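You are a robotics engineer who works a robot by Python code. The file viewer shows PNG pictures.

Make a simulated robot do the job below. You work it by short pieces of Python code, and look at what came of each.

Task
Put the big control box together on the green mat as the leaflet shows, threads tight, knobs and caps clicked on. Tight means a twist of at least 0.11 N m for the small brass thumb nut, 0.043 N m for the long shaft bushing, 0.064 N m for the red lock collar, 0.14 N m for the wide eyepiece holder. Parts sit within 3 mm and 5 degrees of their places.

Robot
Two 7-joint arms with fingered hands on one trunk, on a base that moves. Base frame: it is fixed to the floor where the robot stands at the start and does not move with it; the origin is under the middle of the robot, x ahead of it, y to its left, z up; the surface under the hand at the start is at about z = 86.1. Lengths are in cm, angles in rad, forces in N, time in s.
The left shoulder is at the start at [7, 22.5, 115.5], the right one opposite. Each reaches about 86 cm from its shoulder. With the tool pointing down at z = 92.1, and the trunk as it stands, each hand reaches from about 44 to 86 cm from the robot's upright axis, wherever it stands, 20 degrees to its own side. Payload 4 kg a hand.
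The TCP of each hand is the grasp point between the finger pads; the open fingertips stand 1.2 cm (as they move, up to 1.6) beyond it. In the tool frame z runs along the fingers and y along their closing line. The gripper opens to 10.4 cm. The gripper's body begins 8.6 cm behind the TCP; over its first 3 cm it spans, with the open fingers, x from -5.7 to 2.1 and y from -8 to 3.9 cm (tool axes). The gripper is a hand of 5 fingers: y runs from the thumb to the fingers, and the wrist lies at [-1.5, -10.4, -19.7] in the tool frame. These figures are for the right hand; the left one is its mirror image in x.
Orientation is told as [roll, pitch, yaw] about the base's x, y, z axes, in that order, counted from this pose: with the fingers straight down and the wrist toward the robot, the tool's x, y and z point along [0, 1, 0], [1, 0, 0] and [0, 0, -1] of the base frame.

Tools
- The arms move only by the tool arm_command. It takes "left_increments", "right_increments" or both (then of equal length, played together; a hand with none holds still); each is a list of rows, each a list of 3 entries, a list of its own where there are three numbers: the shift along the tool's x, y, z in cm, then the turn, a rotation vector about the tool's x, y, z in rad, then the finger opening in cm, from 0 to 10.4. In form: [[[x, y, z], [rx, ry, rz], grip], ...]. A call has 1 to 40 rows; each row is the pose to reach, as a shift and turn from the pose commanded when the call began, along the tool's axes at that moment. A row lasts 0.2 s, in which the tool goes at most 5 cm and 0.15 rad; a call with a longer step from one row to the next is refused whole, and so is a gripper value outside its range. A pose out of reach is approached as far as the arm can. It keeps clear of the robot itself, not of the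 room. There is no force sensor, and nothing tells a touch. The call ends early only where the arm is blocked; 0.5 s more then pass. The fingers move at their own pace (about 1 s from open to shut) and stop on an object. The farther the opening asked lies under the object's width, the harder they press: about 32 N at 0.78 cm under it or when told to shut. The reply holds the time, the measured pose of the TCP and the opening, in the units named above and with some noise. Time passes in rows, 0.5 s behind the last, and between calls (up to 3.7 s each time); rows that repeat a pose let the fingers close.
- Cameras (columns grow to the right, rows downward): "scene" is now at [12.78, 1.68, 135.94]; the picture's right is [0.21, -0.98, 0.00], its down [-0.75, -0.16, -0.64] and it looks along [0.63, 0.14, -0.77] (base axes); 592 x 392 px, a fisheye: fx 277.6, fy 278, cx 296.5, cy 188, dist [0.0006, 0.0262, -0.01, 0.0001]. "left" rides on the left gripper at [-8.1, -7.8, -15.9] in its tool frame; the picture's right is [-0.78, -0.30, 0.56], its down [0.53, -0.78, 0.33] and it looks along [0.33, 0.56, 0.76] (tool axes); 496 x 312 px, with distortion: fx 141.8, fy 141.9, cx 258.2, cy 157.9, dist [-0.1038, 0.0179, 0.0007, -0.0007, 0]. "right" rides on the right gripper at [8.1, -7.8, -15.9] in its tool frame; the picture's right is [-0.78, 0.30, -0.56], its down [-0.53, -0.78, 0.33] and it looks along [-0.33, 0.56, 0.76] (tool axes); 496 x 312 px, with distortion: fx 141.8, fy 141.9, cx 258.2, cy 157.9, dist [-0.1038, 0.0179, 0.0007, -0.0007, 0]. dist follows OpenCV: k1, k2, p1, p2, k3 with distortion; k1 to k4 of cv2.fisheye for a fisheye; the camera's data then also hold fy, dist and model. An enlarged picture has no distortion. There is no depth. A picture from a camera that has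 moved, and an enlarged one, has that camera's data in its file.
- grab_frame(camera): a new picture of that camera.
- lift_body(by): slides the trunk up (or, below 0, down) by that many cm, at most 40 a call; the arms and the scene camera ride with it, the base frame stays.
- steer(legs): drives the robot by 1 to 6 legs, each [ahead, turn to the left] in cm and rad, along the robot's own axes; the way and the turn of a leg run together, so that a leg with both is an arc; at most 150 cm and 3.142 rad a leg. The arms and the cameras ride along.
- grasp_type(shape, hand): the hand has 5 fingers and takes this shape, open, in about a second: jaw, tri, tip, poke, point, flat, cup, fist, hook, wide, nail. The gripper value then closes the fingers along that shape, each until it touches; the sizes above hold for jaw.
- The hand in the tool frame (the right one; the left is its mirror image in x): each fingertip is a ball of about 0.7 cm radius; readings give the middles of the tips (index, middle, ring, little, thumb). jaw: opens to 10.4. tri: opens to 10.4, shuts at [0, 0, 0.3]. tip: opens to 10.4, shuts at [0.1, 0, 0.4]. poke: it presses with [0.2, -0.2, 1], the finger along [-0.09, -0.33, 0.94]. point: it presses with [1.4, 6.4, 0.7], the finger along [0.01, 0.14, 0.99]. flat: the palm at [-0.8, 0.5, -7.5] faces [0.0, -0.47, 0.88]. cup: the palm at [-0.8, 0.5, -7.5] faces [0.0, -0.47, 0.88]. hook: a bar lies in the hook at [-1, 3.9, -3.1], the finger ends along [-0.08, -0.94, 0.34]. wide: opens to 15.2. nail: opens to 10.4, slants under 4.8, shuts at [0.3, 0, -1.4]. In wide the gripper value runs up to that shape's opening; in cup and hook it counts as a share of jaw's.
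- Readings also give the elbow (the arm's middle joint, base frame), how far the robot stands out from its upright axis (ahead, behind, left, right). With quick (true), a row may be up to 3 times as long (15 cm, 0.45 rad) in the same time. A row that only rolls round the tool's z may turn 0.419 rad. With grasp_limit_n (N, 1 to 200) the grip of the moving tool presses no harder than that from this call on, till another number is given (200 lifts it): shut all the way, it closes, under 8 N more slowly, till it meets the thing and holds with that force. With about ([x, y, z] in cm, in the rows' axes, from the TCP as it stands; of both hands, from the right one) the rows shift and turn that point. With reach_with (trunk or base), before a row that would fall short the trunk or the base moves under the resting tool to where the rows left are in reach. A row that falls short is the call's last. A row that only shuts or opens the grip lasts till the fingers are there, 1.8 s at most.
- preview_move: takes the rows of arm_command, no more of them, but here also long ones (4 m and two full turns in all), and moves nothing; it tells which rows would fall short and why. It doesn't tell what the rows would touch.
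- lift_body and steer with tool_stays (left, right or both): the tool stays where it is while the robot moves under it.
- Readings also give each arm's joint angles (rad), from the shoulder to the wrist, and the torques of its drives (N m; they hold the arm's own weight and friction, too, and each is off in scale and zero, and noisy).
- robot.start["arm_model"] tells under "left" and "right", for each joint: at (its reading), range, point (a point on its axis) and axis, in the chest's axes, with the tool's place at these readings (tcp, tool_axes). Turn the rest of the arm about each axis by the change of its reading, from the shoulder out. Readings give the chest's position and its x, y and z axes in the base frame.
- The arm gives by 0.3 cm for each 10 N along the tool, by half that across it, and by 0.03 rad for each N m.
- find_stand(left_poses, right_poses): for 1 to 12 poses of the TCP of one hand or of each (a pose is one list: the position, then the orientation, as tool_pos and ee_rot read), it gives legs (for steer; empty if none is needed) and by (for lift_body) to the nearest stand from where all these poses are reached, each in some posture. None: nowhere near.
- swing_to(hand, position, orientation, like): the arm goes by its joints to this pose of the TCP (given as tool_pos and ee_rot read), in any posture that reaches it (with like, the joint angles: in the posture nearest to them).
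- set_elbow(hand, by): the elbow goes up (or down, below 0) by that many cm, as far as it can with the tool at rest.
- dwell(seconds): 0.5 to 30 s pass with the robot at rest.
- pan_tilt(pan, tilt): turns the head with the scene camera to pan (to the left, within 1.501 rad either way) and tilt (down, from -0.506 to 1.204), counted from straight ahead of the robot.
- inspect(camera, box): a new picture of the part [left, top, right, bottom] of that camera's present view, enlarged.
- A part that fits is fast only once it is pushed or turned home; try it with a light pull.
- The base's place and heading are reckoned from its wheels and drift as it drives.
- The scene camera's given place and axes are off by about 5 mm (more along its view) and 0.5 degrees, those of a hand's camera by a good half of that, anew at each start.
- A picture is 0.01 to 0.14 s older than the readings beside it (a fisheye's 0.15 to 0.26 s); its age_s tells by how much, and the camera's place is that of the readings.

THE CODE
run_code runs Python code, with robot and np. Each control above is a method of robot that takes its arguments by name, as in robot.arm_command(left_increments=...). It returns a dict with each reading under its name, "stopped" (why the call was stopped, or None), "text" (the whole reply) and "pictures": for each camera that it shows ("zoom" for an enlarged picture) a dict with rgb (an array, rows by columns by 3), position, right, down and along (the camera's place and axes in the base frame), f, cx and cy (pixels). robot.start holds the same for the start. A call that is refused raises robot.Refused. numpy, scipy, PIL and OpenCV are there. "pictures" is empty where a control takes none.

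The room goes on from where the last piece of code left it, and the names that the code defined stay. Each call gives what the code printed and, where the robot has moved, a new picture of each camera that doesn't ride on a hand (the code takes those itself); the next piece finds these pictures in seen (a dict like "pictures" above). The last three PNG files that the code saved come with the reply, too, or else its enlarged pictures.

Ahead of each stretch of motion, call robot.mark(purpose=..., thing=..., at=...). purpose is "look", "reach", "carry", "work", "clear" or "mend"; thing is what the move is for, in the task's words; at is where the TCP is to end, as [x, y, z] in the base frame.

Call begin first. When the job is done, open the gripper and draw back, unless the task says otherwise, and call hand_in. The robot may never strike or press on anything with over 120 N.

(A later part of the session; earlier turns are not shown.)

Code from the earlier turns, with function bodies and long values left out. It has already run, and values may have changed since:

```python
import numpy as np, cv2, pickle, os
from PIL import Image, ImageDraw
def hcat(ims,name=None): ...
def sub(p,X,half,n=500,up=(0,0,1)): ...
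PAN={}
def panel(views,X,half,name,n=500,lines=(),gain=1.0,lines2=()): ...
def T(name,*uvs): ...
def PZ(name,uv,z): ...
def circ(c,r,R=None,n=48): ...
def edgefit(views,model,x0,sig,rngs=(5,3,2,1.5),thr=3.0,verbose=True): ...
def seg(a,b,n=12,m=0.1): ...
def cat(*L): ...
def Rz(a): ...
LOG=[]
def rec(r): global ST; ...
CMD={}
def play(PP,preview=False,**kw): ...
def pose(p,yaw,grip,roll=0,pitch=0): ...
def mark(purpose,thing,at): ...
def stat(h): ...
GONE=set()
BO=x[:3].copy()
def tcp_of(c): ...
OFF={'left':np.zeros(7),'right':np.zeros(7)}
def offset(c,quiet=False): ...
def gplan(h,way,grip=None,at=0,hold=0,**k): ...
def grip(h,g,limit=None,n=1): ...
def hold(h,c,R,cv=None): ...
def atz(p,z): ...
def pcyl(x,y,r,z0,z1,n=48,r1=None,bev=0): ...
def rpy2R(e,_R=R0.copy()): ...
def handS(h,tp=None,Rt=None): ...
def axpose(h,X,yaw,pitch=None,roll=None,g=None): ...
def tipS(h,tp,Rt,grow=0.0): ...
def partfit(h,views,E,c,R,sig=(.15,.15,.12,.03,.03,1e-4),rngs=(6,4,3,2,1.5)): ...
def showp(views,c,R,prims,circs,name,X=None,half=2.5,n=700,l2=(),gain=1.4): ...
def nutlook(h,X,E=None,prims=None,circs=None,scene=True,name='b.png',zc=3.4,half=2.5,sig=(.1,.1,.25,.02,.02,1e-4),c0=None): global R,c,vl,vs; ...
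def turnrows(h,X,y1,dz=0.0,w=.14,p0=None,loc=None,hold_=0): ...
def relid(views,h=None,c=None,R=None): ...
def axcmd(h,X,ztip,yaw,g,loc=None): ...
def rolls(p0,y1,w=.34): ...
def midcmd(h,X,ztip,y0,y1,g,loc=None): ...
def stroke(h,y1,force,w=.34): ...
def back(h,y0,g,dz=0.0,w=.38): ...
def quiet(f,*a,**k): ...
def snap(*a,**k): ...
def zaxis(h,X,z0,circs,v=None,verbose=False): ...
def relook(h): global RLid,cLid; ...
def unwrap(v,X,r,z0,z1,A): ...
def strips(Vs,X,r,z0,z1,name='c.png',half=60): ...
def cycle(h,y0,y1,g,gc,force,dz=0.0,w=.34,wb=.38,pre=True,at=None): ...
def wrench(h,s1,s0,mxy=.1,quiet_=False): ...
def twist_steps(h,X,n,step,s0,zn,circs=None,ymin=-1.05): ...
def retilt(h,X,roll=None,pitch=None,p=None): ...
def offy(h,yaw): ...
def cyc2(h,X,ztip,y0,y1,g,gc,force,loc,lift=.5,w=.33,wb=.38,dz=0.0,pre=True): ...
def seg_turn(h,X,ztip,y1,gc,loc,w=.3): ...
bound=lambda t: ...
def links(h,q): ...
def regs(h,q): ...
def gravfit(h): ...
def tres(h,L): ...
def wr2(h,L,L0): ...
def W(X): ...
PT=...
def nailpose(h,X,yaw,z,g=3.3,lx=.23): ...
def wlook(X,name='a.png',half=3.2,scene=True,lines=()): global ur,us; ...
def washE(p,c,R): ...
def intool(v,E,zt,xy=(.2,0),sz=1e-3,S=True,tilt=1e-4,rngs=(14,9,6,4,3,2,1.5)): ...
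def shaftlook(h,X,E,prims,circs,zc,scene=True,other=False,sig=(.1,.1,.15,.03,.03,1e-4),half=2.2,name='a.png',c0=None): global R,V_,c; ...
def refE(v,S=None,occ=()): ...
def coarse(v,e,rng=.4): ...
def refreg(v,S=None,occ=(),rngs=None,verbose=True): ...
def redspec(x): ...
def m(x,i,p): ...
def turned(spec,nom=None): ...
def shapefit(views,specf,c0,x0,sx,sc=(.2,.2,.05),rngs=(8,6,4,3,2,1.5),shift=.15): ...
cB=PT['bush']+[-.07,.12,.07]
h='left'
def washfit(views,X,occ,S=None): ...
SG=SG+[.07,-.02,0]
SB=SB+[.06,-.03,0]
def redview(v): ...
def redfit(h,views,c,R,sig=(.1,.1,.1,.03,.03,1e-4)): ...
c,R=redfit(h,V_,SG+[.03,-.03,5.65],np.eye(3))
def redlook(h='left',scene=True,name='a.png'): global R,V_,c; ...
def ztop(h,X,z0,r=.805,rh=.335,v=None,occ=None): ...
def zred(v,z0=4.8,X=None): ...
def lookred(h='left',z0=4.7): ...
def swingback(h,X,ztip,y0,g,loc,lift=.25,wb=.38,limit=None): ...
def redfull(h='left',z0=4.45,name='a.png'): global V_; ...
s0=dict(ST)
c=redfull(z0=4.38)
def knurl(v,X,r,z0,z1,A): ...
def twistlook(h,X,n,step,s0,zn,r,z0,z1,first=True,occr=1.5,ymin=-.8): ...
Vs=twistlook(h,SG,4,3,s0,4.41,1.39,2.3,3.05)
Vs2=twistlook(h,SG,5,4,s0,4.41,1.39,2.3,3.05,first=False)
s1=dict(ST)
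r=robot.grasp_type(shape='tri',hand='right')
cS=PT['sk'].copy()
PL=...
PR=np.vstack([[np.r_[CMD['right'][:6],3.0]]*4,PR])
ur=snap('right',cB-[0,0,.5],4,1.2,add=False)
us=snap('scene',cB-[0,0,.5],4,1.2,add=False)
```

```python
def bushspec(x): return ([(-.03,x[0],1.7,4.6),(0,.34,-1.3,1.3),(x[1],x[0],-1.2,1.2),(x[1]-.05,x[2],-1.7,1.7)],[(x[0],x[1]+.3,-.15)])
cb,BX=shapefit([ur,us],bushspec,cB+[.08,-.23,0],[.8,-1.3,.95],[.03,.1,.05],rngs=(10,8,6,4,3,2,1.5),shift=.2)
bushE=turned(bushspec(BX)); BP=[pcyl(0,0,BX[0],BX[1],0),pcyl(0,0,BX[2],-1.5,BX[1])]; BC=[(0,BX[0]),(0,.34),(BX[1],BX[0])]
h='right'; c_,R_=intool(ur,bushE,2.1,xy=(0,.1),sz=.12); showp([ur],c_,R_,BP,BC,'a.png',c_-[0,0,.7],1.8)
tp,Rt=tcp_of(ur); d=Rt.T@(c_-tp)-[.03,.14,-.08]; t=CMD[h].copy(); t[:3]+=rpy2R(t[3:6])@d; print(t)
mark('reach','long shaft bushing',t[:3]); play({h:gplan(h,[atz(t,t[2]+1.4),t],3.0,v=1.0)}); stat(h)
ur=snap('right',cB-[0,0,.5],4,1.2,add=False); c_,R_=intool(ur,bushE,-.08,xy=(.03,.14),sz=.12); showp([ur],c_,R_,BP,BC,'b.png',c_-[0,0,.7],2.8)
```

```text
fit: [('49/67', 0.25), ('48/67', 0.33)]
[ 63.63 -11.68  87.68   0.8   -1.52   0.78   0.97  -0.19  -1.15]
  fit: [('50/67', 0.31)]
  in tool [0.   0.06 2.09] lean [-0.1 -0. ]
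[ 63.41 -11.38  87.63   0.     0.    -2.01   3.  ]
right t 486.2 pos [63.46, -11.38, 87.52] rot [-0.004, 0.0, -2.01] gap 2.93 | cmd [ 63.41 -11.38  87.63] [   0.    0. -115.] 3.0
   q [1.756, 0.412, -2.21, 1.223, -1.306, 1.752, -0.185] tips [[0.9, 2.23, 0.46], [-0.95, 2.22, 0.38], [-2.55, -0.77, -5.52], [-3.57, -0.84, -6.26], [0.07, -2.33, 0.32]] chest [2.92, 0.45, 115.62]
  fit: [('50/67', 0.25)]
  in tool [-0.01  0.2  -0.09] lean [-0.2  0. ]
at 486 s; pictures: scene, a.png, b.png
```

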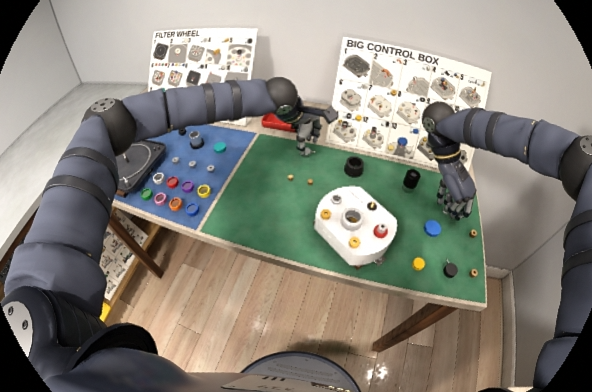

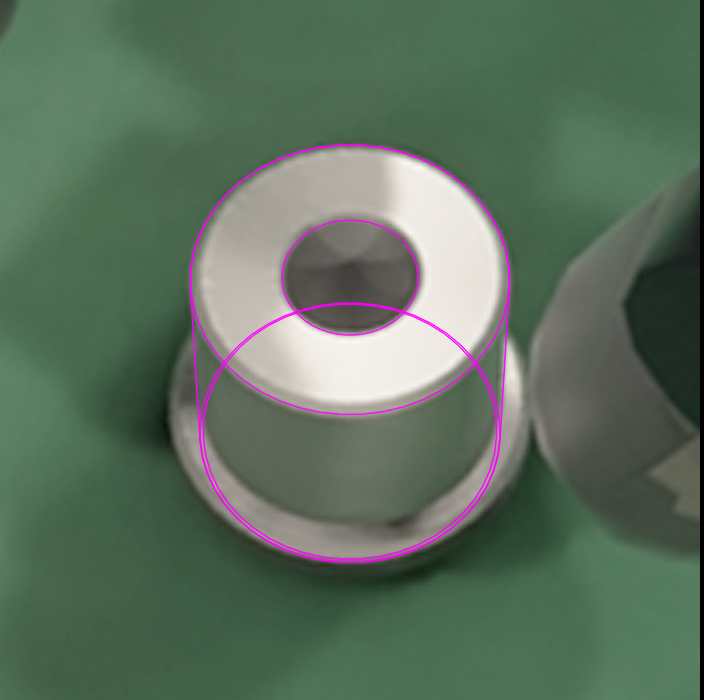

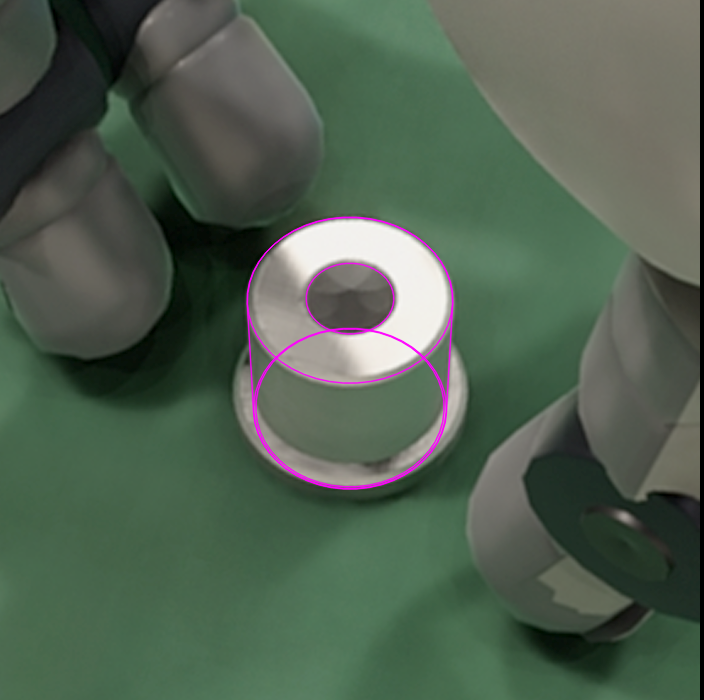

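```python
def bushspec(x): return ([(-.03,x[0],1.7,4.6),(0,.345,-1.3,1.3),(x[1],x[0],-1.2,1.2),(x[3],x[2],-1.6,1.6)],[(x[0],x[1]+.3,-.15)])
cb,BX=shapefit([ur],bushspec,c_,[.8,-1.18,.96,-1.42],[.01,.05,.03,.08],sc=(.05,.05,.03),rngs=(4,3,2,1.5))
bushE=turned(bushspec(BX)); BP=[pcyl(0,0,BX[0],BX[1],0),pcyl(0,0,BX[2],BX[3],BX[1])]; BC=[(0,BX[0]),(0,.345),(BX[1],BX[0])]
showp([ur],cb,np.eye(3),BP,BC,'a.png',cb-[0,0,.7],1.6)
grip(h,0,7); stat(h); GONE.add('bush')
ur=snap('right',cB-[0,0,.5],4,1.2,add=False); c_,R_=intool(ur,bushE,-.08,xy=(.03,.14),sz=.05,tilt=.03); showp([ur],c_,R_,BP,BC,'b.png',c_-[0,0,.7],2.8)
```

```text
fit: [('60/64', 0.1)]
[ 63.56 -11.55  87.61   0.8   -1.14   0.96  -1.25]
right t 487.5 pos [63.46, -11.37, 87.56] rot [-0.002, 0.0, -2.01] gap 1.01 | cmd [ 63.41 -11.38  87.63] [   0.    0. -115.] 0.0
   q [1.758, 0.412, -2.21, 1.225, -1.306, 1.752, -0.185] tips [[0.91, 1.0, 0.37], [-0.92, 1.24, 0.39], [-2.5, -0.74, -5.7], [-3.6, -0.81, -6.3], [-0.13, -1.29, 0.34]] chest [2.93, 0.45, 115.62]
  fit: [('32/38', 0.15)]
  in tool [-0.05  0.18 -0.12] lean [-2.2  2.1]
at 488 s; pictures: scene, a.png, b.png
```

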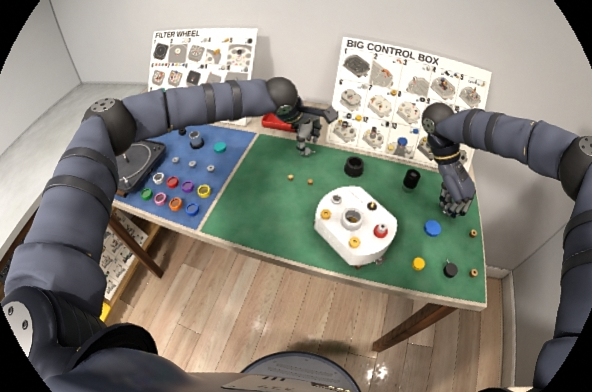

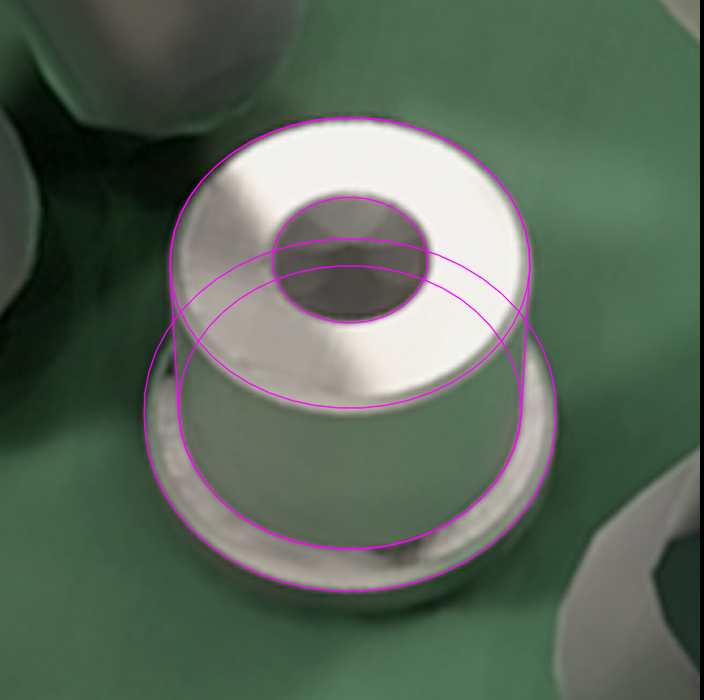

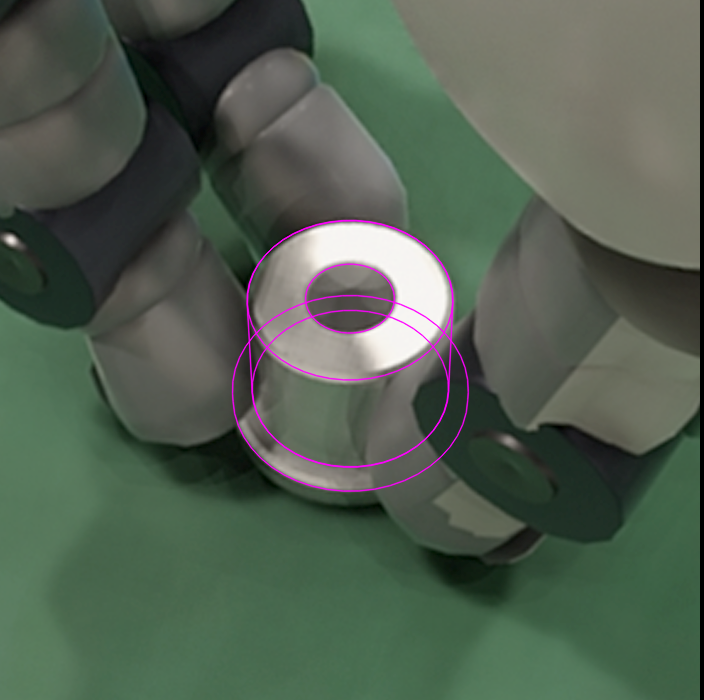

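```python
hold('right',c_,np.eye(3),ur)
ul=snap('left',cS-[0,0,.5],4,1.2,add=False); us=snap('scene',cS-[0,0,.5],4,1.2,add=False); offset(ul)
hcat([panel([v],cS+[0,0,-.6],3,None,900,gain=1.3,lines=[circ(cS,1.31),circ(cS-[0,0,1.3],1.31)]) for v in (ul,us)],'a.png'); PAN['a']=([sub(v,cS+[0,0,-.6],3,900) for v in (ul,us)],904)
r=robot.inspect(camera='scene',box=[425,95,475,170]); Image.fromarray(r['pictures']['zoom']['rgb']).save('b.png')
```

```text
left seen-cmd [ 0.08 -0.32 -0.01] [-0.01  0.12 -0.2 ]  raw-cmd [ 0.08 -0.32 -0.01] [-0.01  0.12 -0.2 ]
at 488 s; pictures: a.png, b.png
```

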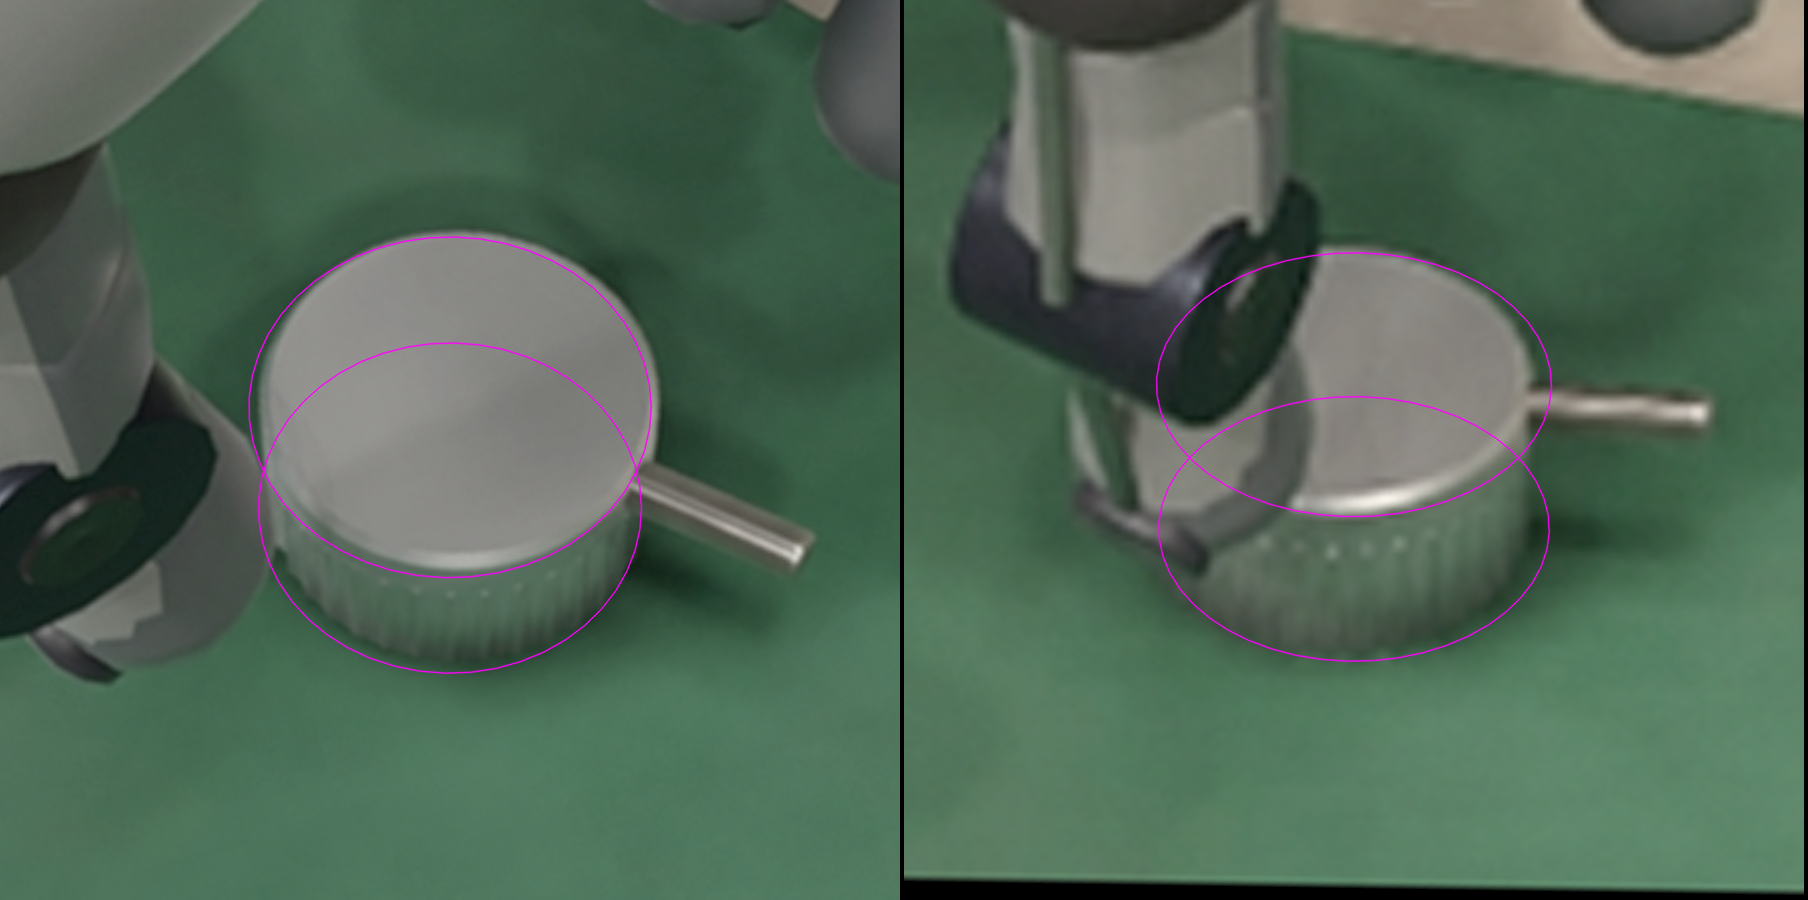

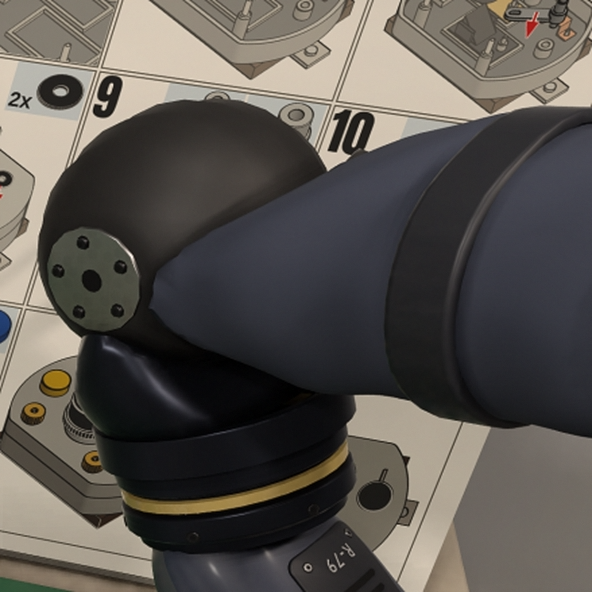

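```python
def knobE(r,H,zp,rp,L):
    body=turned(([(-.04,r,1.65,4.65),(-H,r,-1.2,1.2)],[(r,-H+.1,-.3)]))
    def E(p,c,R):
        e=body(p,c,R); d=(p['position']-c)@R-[1.9,0,zp]; n=np.cross([1,0,0],d); n/=np.linalg.norm(n)
        pin=[seg(np.array([r+.25,0,zp])+s*rp*n,np.array([L-.12,0,zp])+s*rp*n,12) for s in (-1,1)]
        return cat(e,*pin)
    return E
def m(x,i,p):
    o=x[:3]+(x[8:11] if i else 0); R=Rz(x[3]); return [q@R.T+o for q in knobE_(x[4],x[5],x[6],x[7])(p,o,R)]
def knobE_(r,H,zp,rp,L=2.55,r0=1.3,H0=1.25):
    body=turned(([(-.04,r,1.65,4.65),(-H,r,-1.2,1.2)],[(r,-H+.1,-.3)]),([(-.04,r0,1.65,4.65),(-H0,r0,-1.2,1.2)],[(r0,-H0+.1,-.3)]))
    def E(p,c,R):
        e=body(p,c,R); d=(p['position']-c)@R-[1.9,0,zp]; n=np.cross([1,0,0],d); n/=np.linalg.norm(n)
        return cat(e,*[seg(np.array([r0+.25,0,zp])+s*rp*n,np.array([L-.12,0,zp])+s*rp*n,12) for s in (-1,1)])
    return E
print(T('a',(805,552),(1708,411)), T('a',(640,478),(1532,402)))
x=edgefit([ul,us],m,np.r_[cS+[.08,-.02,0],np.radians(-73),1.3,1.25,-.22,.125,0,.15,0],[.15,.15,.03,.1,.03,.08,.08,.02,.15,.15,.03],rngs=(8,6,4,3,2,1.5)); print(x.round(3),np.degrees(x[3]))
KS=x[4:8].copy(); skE=knobE_(*KS); cK=x[:3].copy(); RK=Rz(x[3])
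def pinprim(r,zp,rp,L):
    t=np.linspace(0,2*np.pi,12,endpoint=False); return np.vstack([np.c_[0*t+a,rp*np.cos(t),zp+rp*np.sin(t)] for a in (r,L)])
SKP=[pcyl(0,0,KS[0],-KS[1],0),pinprim(KS[0],KS[2],KS[3],2.55)]
showp([ul],cK,RK,SKP,[(0,KS[0])],'a.png',cK-[0,0,.5],3); tp,Rt=tcp_of(ul); print(Rt.T@(cK-tp))
```

```text
(array([66.21, 25.36, 87.14]), 0.069) (array([65.88, 26.51, 87.06]), 0.059)
  fit: [('63/81', 0.23), ('66/81', 0.26)]
[65.32 27.58 87.4  -1.33  1.31  1.43  0.08  0.   -0.04  0.18 -0.  ] -76.18326424572952
[0.32 0.01 2.39]
at 488 s; pictures: a.png
```

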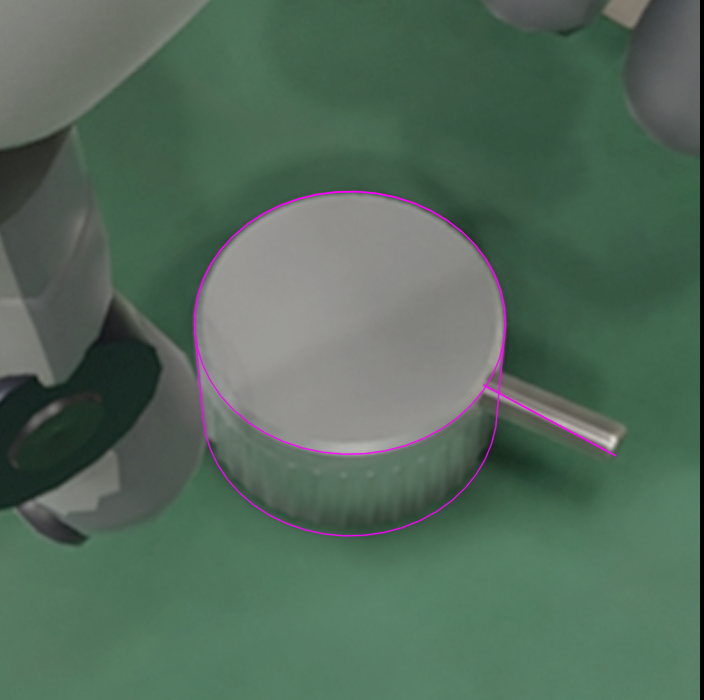

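```python
PAN['q']=([sub(v,cS+[0,0,-.6],3,900) for v in (ul,us)],904)
for pts,o in ((((660,485),(805,553)),0),(((1545,403),(1706,412)),x[8:11])):
    for zp in (-.1,-.2,-.3,-.4):
        A,B=[PZ('q',uv,cK[2]+zp)-cK-o for uv in pts]; print(zp,np.degrees(np.arctan2(A[1],A[0])).round(1),np.degrees(np.arctan2(B[1],B[0])).round(1),np.degrees(np.arctan2(*(B-A)[1::-1])).round(1),np.hypot(*B[:2]).round(2))
```

```text
-0.1 -69.9 -71.0 -72.6 2.48
-0.2 -67.6 -69.7 -72.6 2.47
-0.3 -65.3 -68.4 -72.6 2.45
-0.4 -62.9 -67.0 -72.6 2.44
-0.1 -74.0 -72.3 -70.1 2.51
-0.2 -69.6 -69.8 -70.1 2.5
-0.3 -65.1 -67.3 -70.1 2.5
-0.4 -60.7 -64.7 -70.1 2.5
at 488 s; pictures: none, as the robot has not moved
```

```python
KS=np.array([1.305,1.3,-.18,.125]); skE=knobE_(*KS,L=2.5); SKP=[pcyl(0,0,KS[0],-KS[1],0),pinprim(KS[0],KS[2],KS[3],2.5)]; RK=Rz(np.radians(-71))
h='left'; t=CMD[h].copy(); t[:3]+=rpy2R(t[3:6])@(np.array([.32,.01,2.39])-[-.04,.06,-.12]); mark('reach','silver knob',t[:3])
play({h:gplan(h,[atz(t,t[2]+1.6),t],4.2,v=1.0)})
ul=snap('left',cS-[0,0,.5],4,1.2,add=False); skB=turned(([(-.04,1.305,1.65,4.65)],[(1.305,-1.0,-.3)])); c_,R_=intool(ul,skB,-.12,xy=(-.04,.06),sz=.1)
tp,Rt=tcp_of(ul); e_=Rt.T@(c_-tp)-[-.04,.06,-.12]
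if np.abs(e_).max()<.2:
    grip(h,0,7); stat(h); ul=snap('left',cS-[0,0,.5],4,1.2,add=False); c_,R_=intool(ul,skB,-.12,xy=(-.04,.06),sz=.05)
showp([ul],c_,RK,SKP,[(0,1.3)],'a.png',c_-[0,0,.5],3.2)
```

```text
fit: [('34/37', 0.17)]
  in tool [-0.17  0.01 -0.06] lean [-0.  0.]
left t 489.6 pos [65.07, 27.81, 87.38] rot [0.0, -0.001, -0.002] gap 2.62 | cmd [65.18 27.94 87.29] [0. 0. 0.] 0.0
   q [1.559, 0.497, -1.806, 1.388, 1.119, -0.843, 0.859] tips [[-0.92, 1.92, 0.38], [0.88, 1.91, 0.44], [2.55, -0.63, -5.56], [3.72, -0.86, -6.11], [-0.03, -2.04, 0.29]] chest [2.97, 0.3, 115.27]
  fit: [('31/37', 0.2)]
  in tool [-0.15  0.06 -0.12] lean [-0.  0.]
at 490 s; pictures: scene, a.png
```

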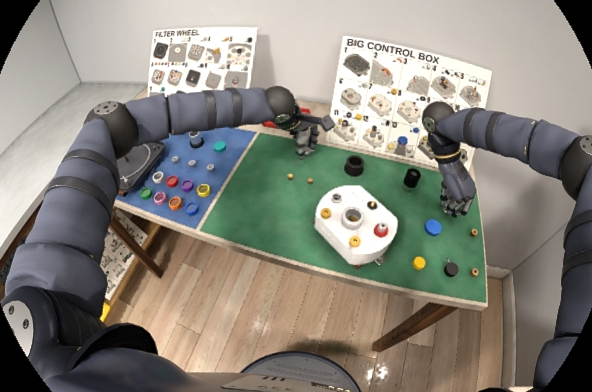

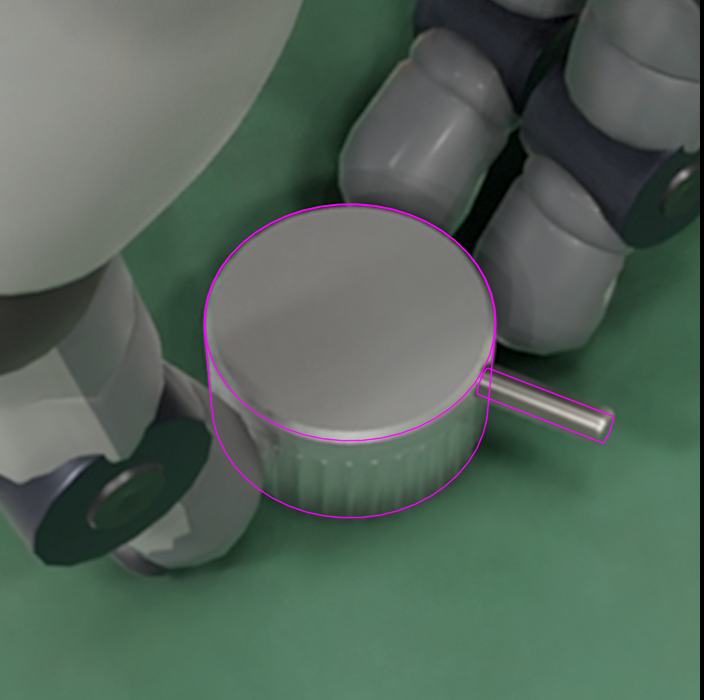

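```python
hold('left',c_,RK,ul)
PL=gplan('left',[atz(CMD['left'],91.5),pose([57,37,96],20,0)],0,v=3.0)
h='right'; OFF[h]=np.r_[.2,-.1,-.03,0,0,0,0]; t=axpose(h,SB+[0,0,5.25],35)
PR=gplan(h,[atz(CMD[h],91),pose([59,-5,96.5],-60,0),atz(t,97),t],0,v=3.0,w=.25); PR=np.vstack([[CMD[h]]*2,PR]); print(len(PL),len(PR))
print(play({'left':PL,'right':PR},preview=True))
mark('carry','long shaft bushing',t[:3]); play({'left':PL,'right':PR},quick=True); stat('left'); stat('right')
bushE=turned(([(-.03,.8,1.7,4.6),(0,.345,-1.3,1.3),(-1.14,.8,-.9,.9),(-1.25,.96,-1.3,1.3)],[(.8,-.9,-.15)]))
shaftlook(h,SB,bushE,BP,BC,4.0,scene=True,half=2.3,sig=(.1,.1,.1,.04,.04,1e-4)); print('bottom',c+R@[0,0,-1.48]-SB)
```

```text
8 16
every row is in reach
left fingertips at the last pose, as now bent (base frame): [[59.0, 36.7, 95.6], [58.4, 38.4, 95.6], [55.4, 39.0, 101.5], [54.9, 40.1, 102.1], [55.1, 36.2, 95.7]]
right fingertips at the last pose, as now bent (base frame): [[51.4, 7.4, 94.9], [52.7, 6.1, 94.9], [52.2, 3.8, 101.8], [52.8, 2.7, 102.3], [50.2, 5.5, 95.0]]
left t 493.3 pos [56.93, 37.02, 96.2] rot [0.001, 0.0, 0.347] gap 1.78 | cmd [57. 37. 96.] [ 0.  0. 20.] 0.0
   q [1.74, 0.813, -1.785, 1.751, 1.08, -1.148, 1.162] tips [[-0.84, 1.5, 0.39], [0.91, 1.43, 0.38], [2.45, -0.44, -6.54], [3.73, -0.56, -7.06], [-0.13, -1.92, 0.27]] chest [2.98, 0.32, 115.3]
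right t 493.3 pos [51.23, 6.2, 95.42] rot [0.002, -0.002, 0.606] gap 0.88 | cmd [51.18  6.13 95.28] [ 0.  0. 35.] 0.0
   q [2.066, 0.593, -2.135, 2.173, -2.087, 0.927, -1.681] tips [[0.9, 1.04, 0.37], [-0.89, 1.1, 0.48], [-2.52, -0.4, -6.62], [-3.71, -0.69, -7.07], [0.14, -1.2, 0.32]] chest [2.98, 0.32, 115.3]
  fit: [('179/294', 0.22)]
  cams [([0.04, -0.01, 0.02], [-1.4, 1.8, 6.3])]
  reg right [ 0.16 -0.16  0.09] [ 0.17 -0.12  0.13] [-3.8  1.8  6.4]
  fit: [('275/364', 0.36)]
  cams [([0.0, -0.0, 0.0], [-0.4, 0.0, 0.6])]
  reg scene [ 0.06 -0.12  0.04] [ 0.3  -0.3   0.31] [-0.5  5.9  6.6]
right seen-cmd [ 0.33 -0.06  0.08] [-0.    0.03  0.17]  raw-cmd [ 0.18  0.05 -0.04] [ 0.12 -0.18 -0.19]
pred [-0.09  4.57  5.36]
  fit: [('21/27', 0.26), ('4/14', 0.59)]
fit box pos [-0.24  4.97  4.73] yaw -94.34 lean (u,v) deg [-1.1   1.12]
off axis [ 0.56 -0.    4.74]
bottom [ 0.52 -0.01  3.26]
at 493 s; pictures: scene, a.png
```

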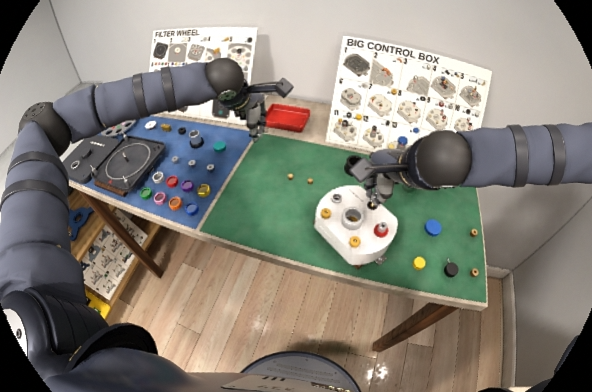

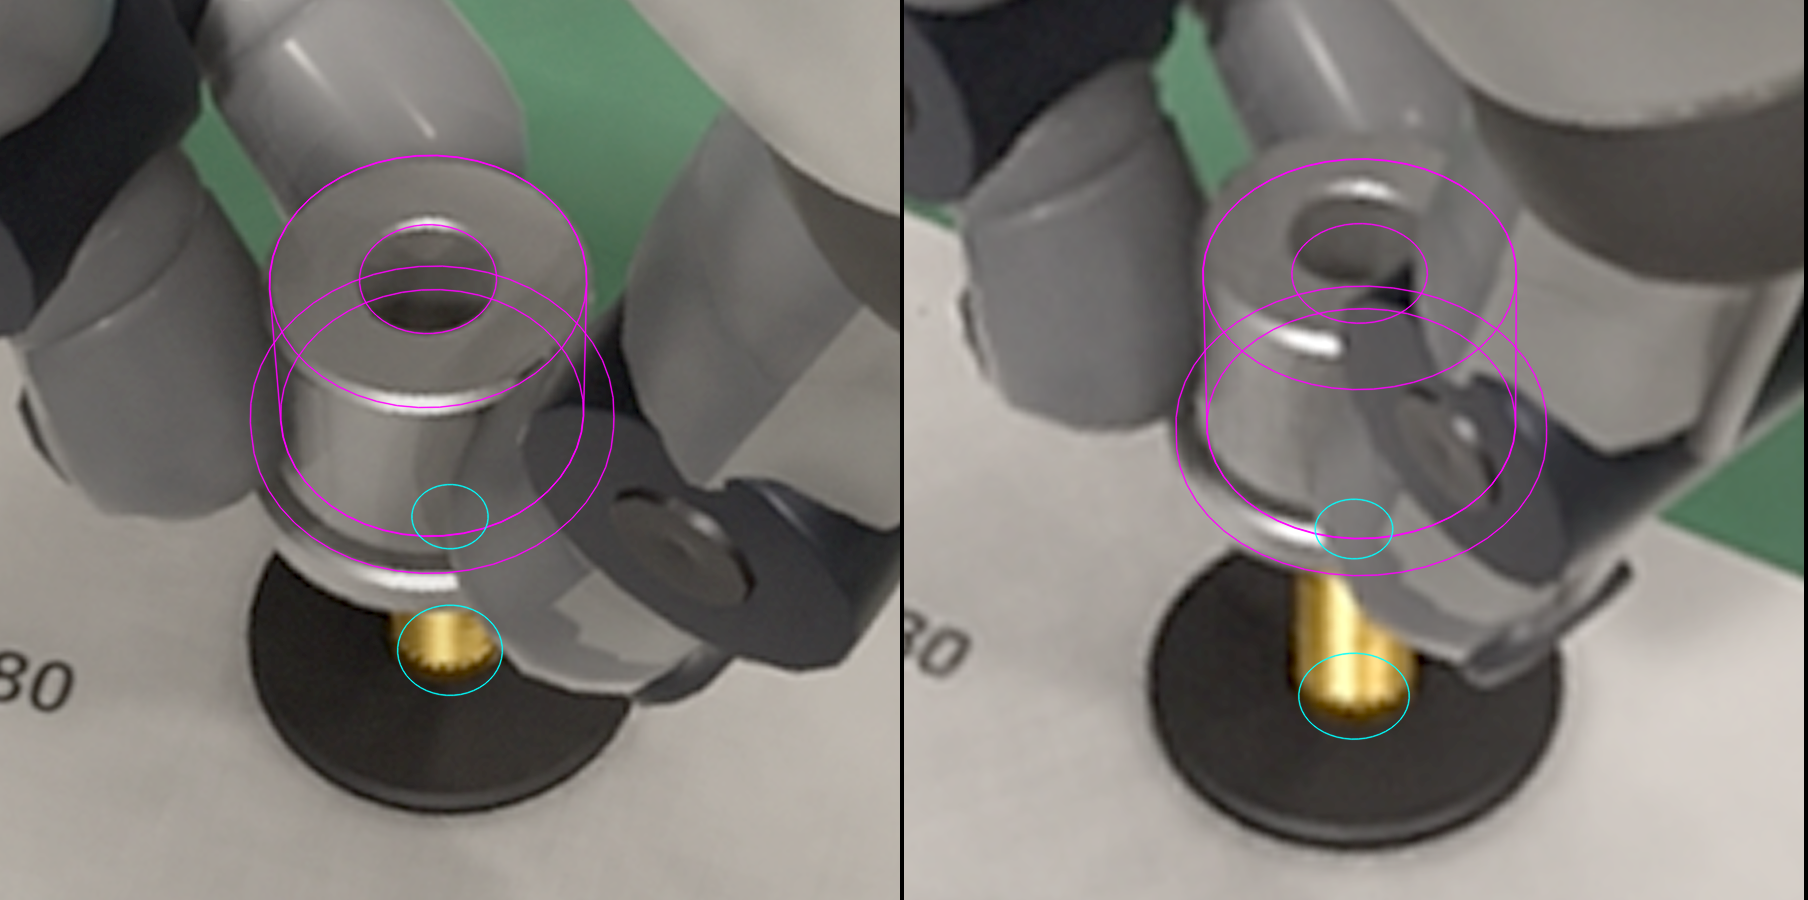

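```python
MOUNT=[pcyl(SG[0],SG[1],1.5,BO[2]+2,BO[2]+3.1),pcyl(SG[0],SG[1],.9,BO[2]+2,BO[2]+4.45)]
bushE=turned(([(-.03,.8,1.7,4.6),(0,.345,-1.3,1.3),(-1.47,.95,-1.3,1.3)],[(.8,-.9,-.15)])); BP=[pcyl(0,0,.8,-1.14,0),pcyl(0,0,.96,-1.47,-1.14)]
shaftlook(h,SB,bushE,BP,BC,4.0,scene=False,half=2.3,sig=(.1,.1,.001,.03,.03,1e-4)); print('bottom',c+R@[0,0,-1.48]-SB)
occ=[P@R.T+c for P in BP]; S=tipS(h,*tcp_of(V_[0]),.15)
us=refreg(snap('scene',BO+[0,0,2],12,1.2,add=False),handS(h),occ)
for v in (V_[0],us): print(v['cam'],washfit([v],SB,occ,S).round(3))
showp([V_[0],us],c,R,BP,BC,'a.png',SB+[0,0,4],2.3,n=900,l2=[circ(SB+[0,0,2.01],1.085),circ(SB+[0,0,2.125],.29)],gain=1.6)
```

```text
fit: [('180/294', 0.22)]
  cams [([0.04, -0.01, 0.02], [-1.5, 1.8, 6.3])]
  reg right [ 0.16 -0.16  0.09] [ 0.17 -0.12  0.13] [-3.8  1.8  6.4]
right seen-cmd [ 0.33 -0.06  0.08] [-0.    0.03  0.17]  raw-cmd [ 0.18  0.05 -0.04] [ 0.12 -0.18 -0.19]
pred [-0.09  4.57  5.36]
  fit: [('22/24', 0.22)]
fit box pos [-0.13  4.53  5.36] yaw -94.43 lean (u,v) deg [-2.47  4.37]
off axis [0.11 0.09 5.36]
bottom [-0.02  0.08  3.89]
  fit: [('276/366', 0.36)]
  cams [([0.0, -0.0, 0.0], [-0.4, 0.0, 0.7])]
  reg scene [ 0.06 -0.12  0.04] [ 0.3 -0.3  0.3] [-0.5  5.8  6.7]
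  fit: [('33/34', 0.15)]
right [0.05 0.01]
  fit: [('40/40', 0.07)]
scene [ 0.04 -0.01]
at 493 s; pictures: a.png
```

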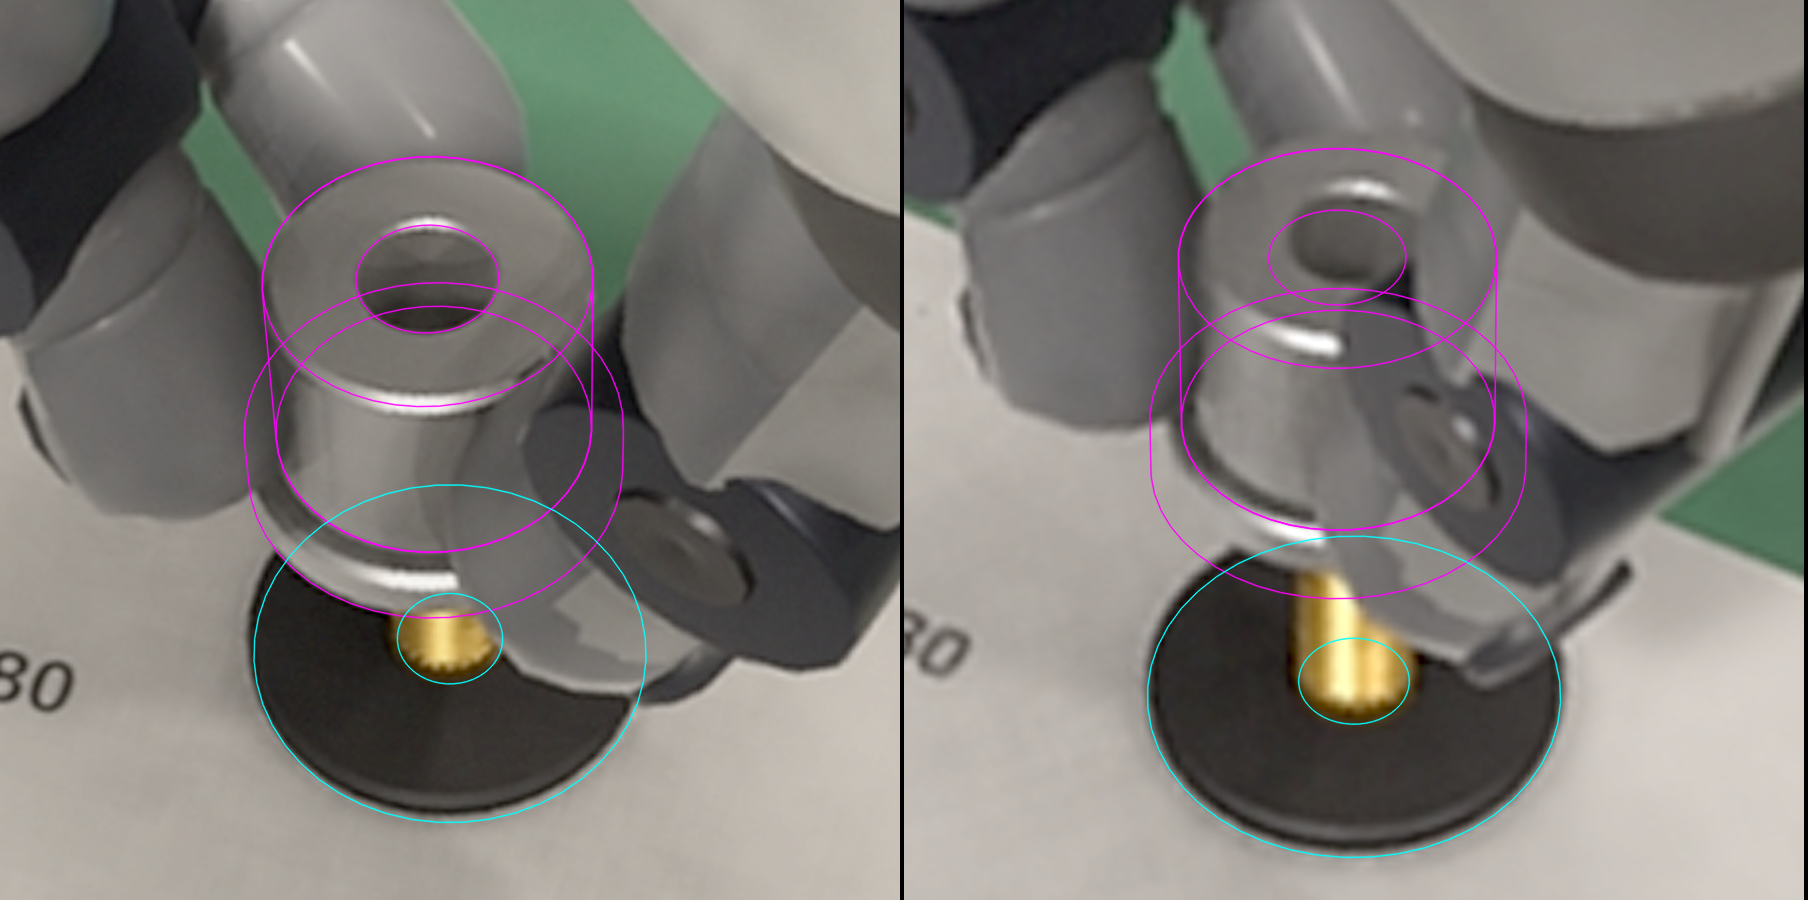

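```python
u=snap('scene',BO+[2,2,0],16,1.4,add=False); S=handS(h); e=refE(u,S,occ)
u2=refreg(refreg(u,S,occ),S,occ)
panel([u2],BO+[0,0,1],11.5,'a.png',1300,gain=1.3,lines=[circ(q,.025,n=6) for q in e[0]])
v=refreg(V_[0],handS(h,*tcp_of(V_[0])),occ); e=refE(v,handS(h,*tcp_of(v)),occ)
panel([v],BO+[1,0,1],11.5,'b.png',1300,gain=1.3,lines=[circ(q,.025,n=6) for q in e[0]]); print(ST['robot x, y, heading'],LOG[-30]['robot x, y, heading'],ST['chest axes'])
```

```text
fit: [('263/366', 0.29)]
  cams [([0.0, 0.0, 0.0], [-0.3, 0.0, 0.3])]
  reg scene [ 0.03 -0.03  0.02] [ 0.23 -0.29  0.26] [-0.3  4.7  8.3]
  fit: [('263/366', 0.29)]
  cams [([0.0, 0.0, 0.0], [-0.1, 0.0, 0.1])]
  reg scene [0. 0. 0.] [0. 0. 0.] [-0.1  0.   0.1]
  fit: [('179/294', 0.27)]
  cams [([0.03, -0.02, 0.01], [0.4, 1.2, 1.9])]
  reg right [0. 0. 0.] [ 0.03 -0.02  0.01] [0.4 1.3 2. ]
[3.36, 0.55, 0.266] [3.36, 0.55, 0.266] [[0.9652, 0.2614, -0.0002], [-0.2614, 0.9652, -0.0001], [0.0002, 0.0002, 1.0]]
at 493 s; pictures: a.png, b.png
```

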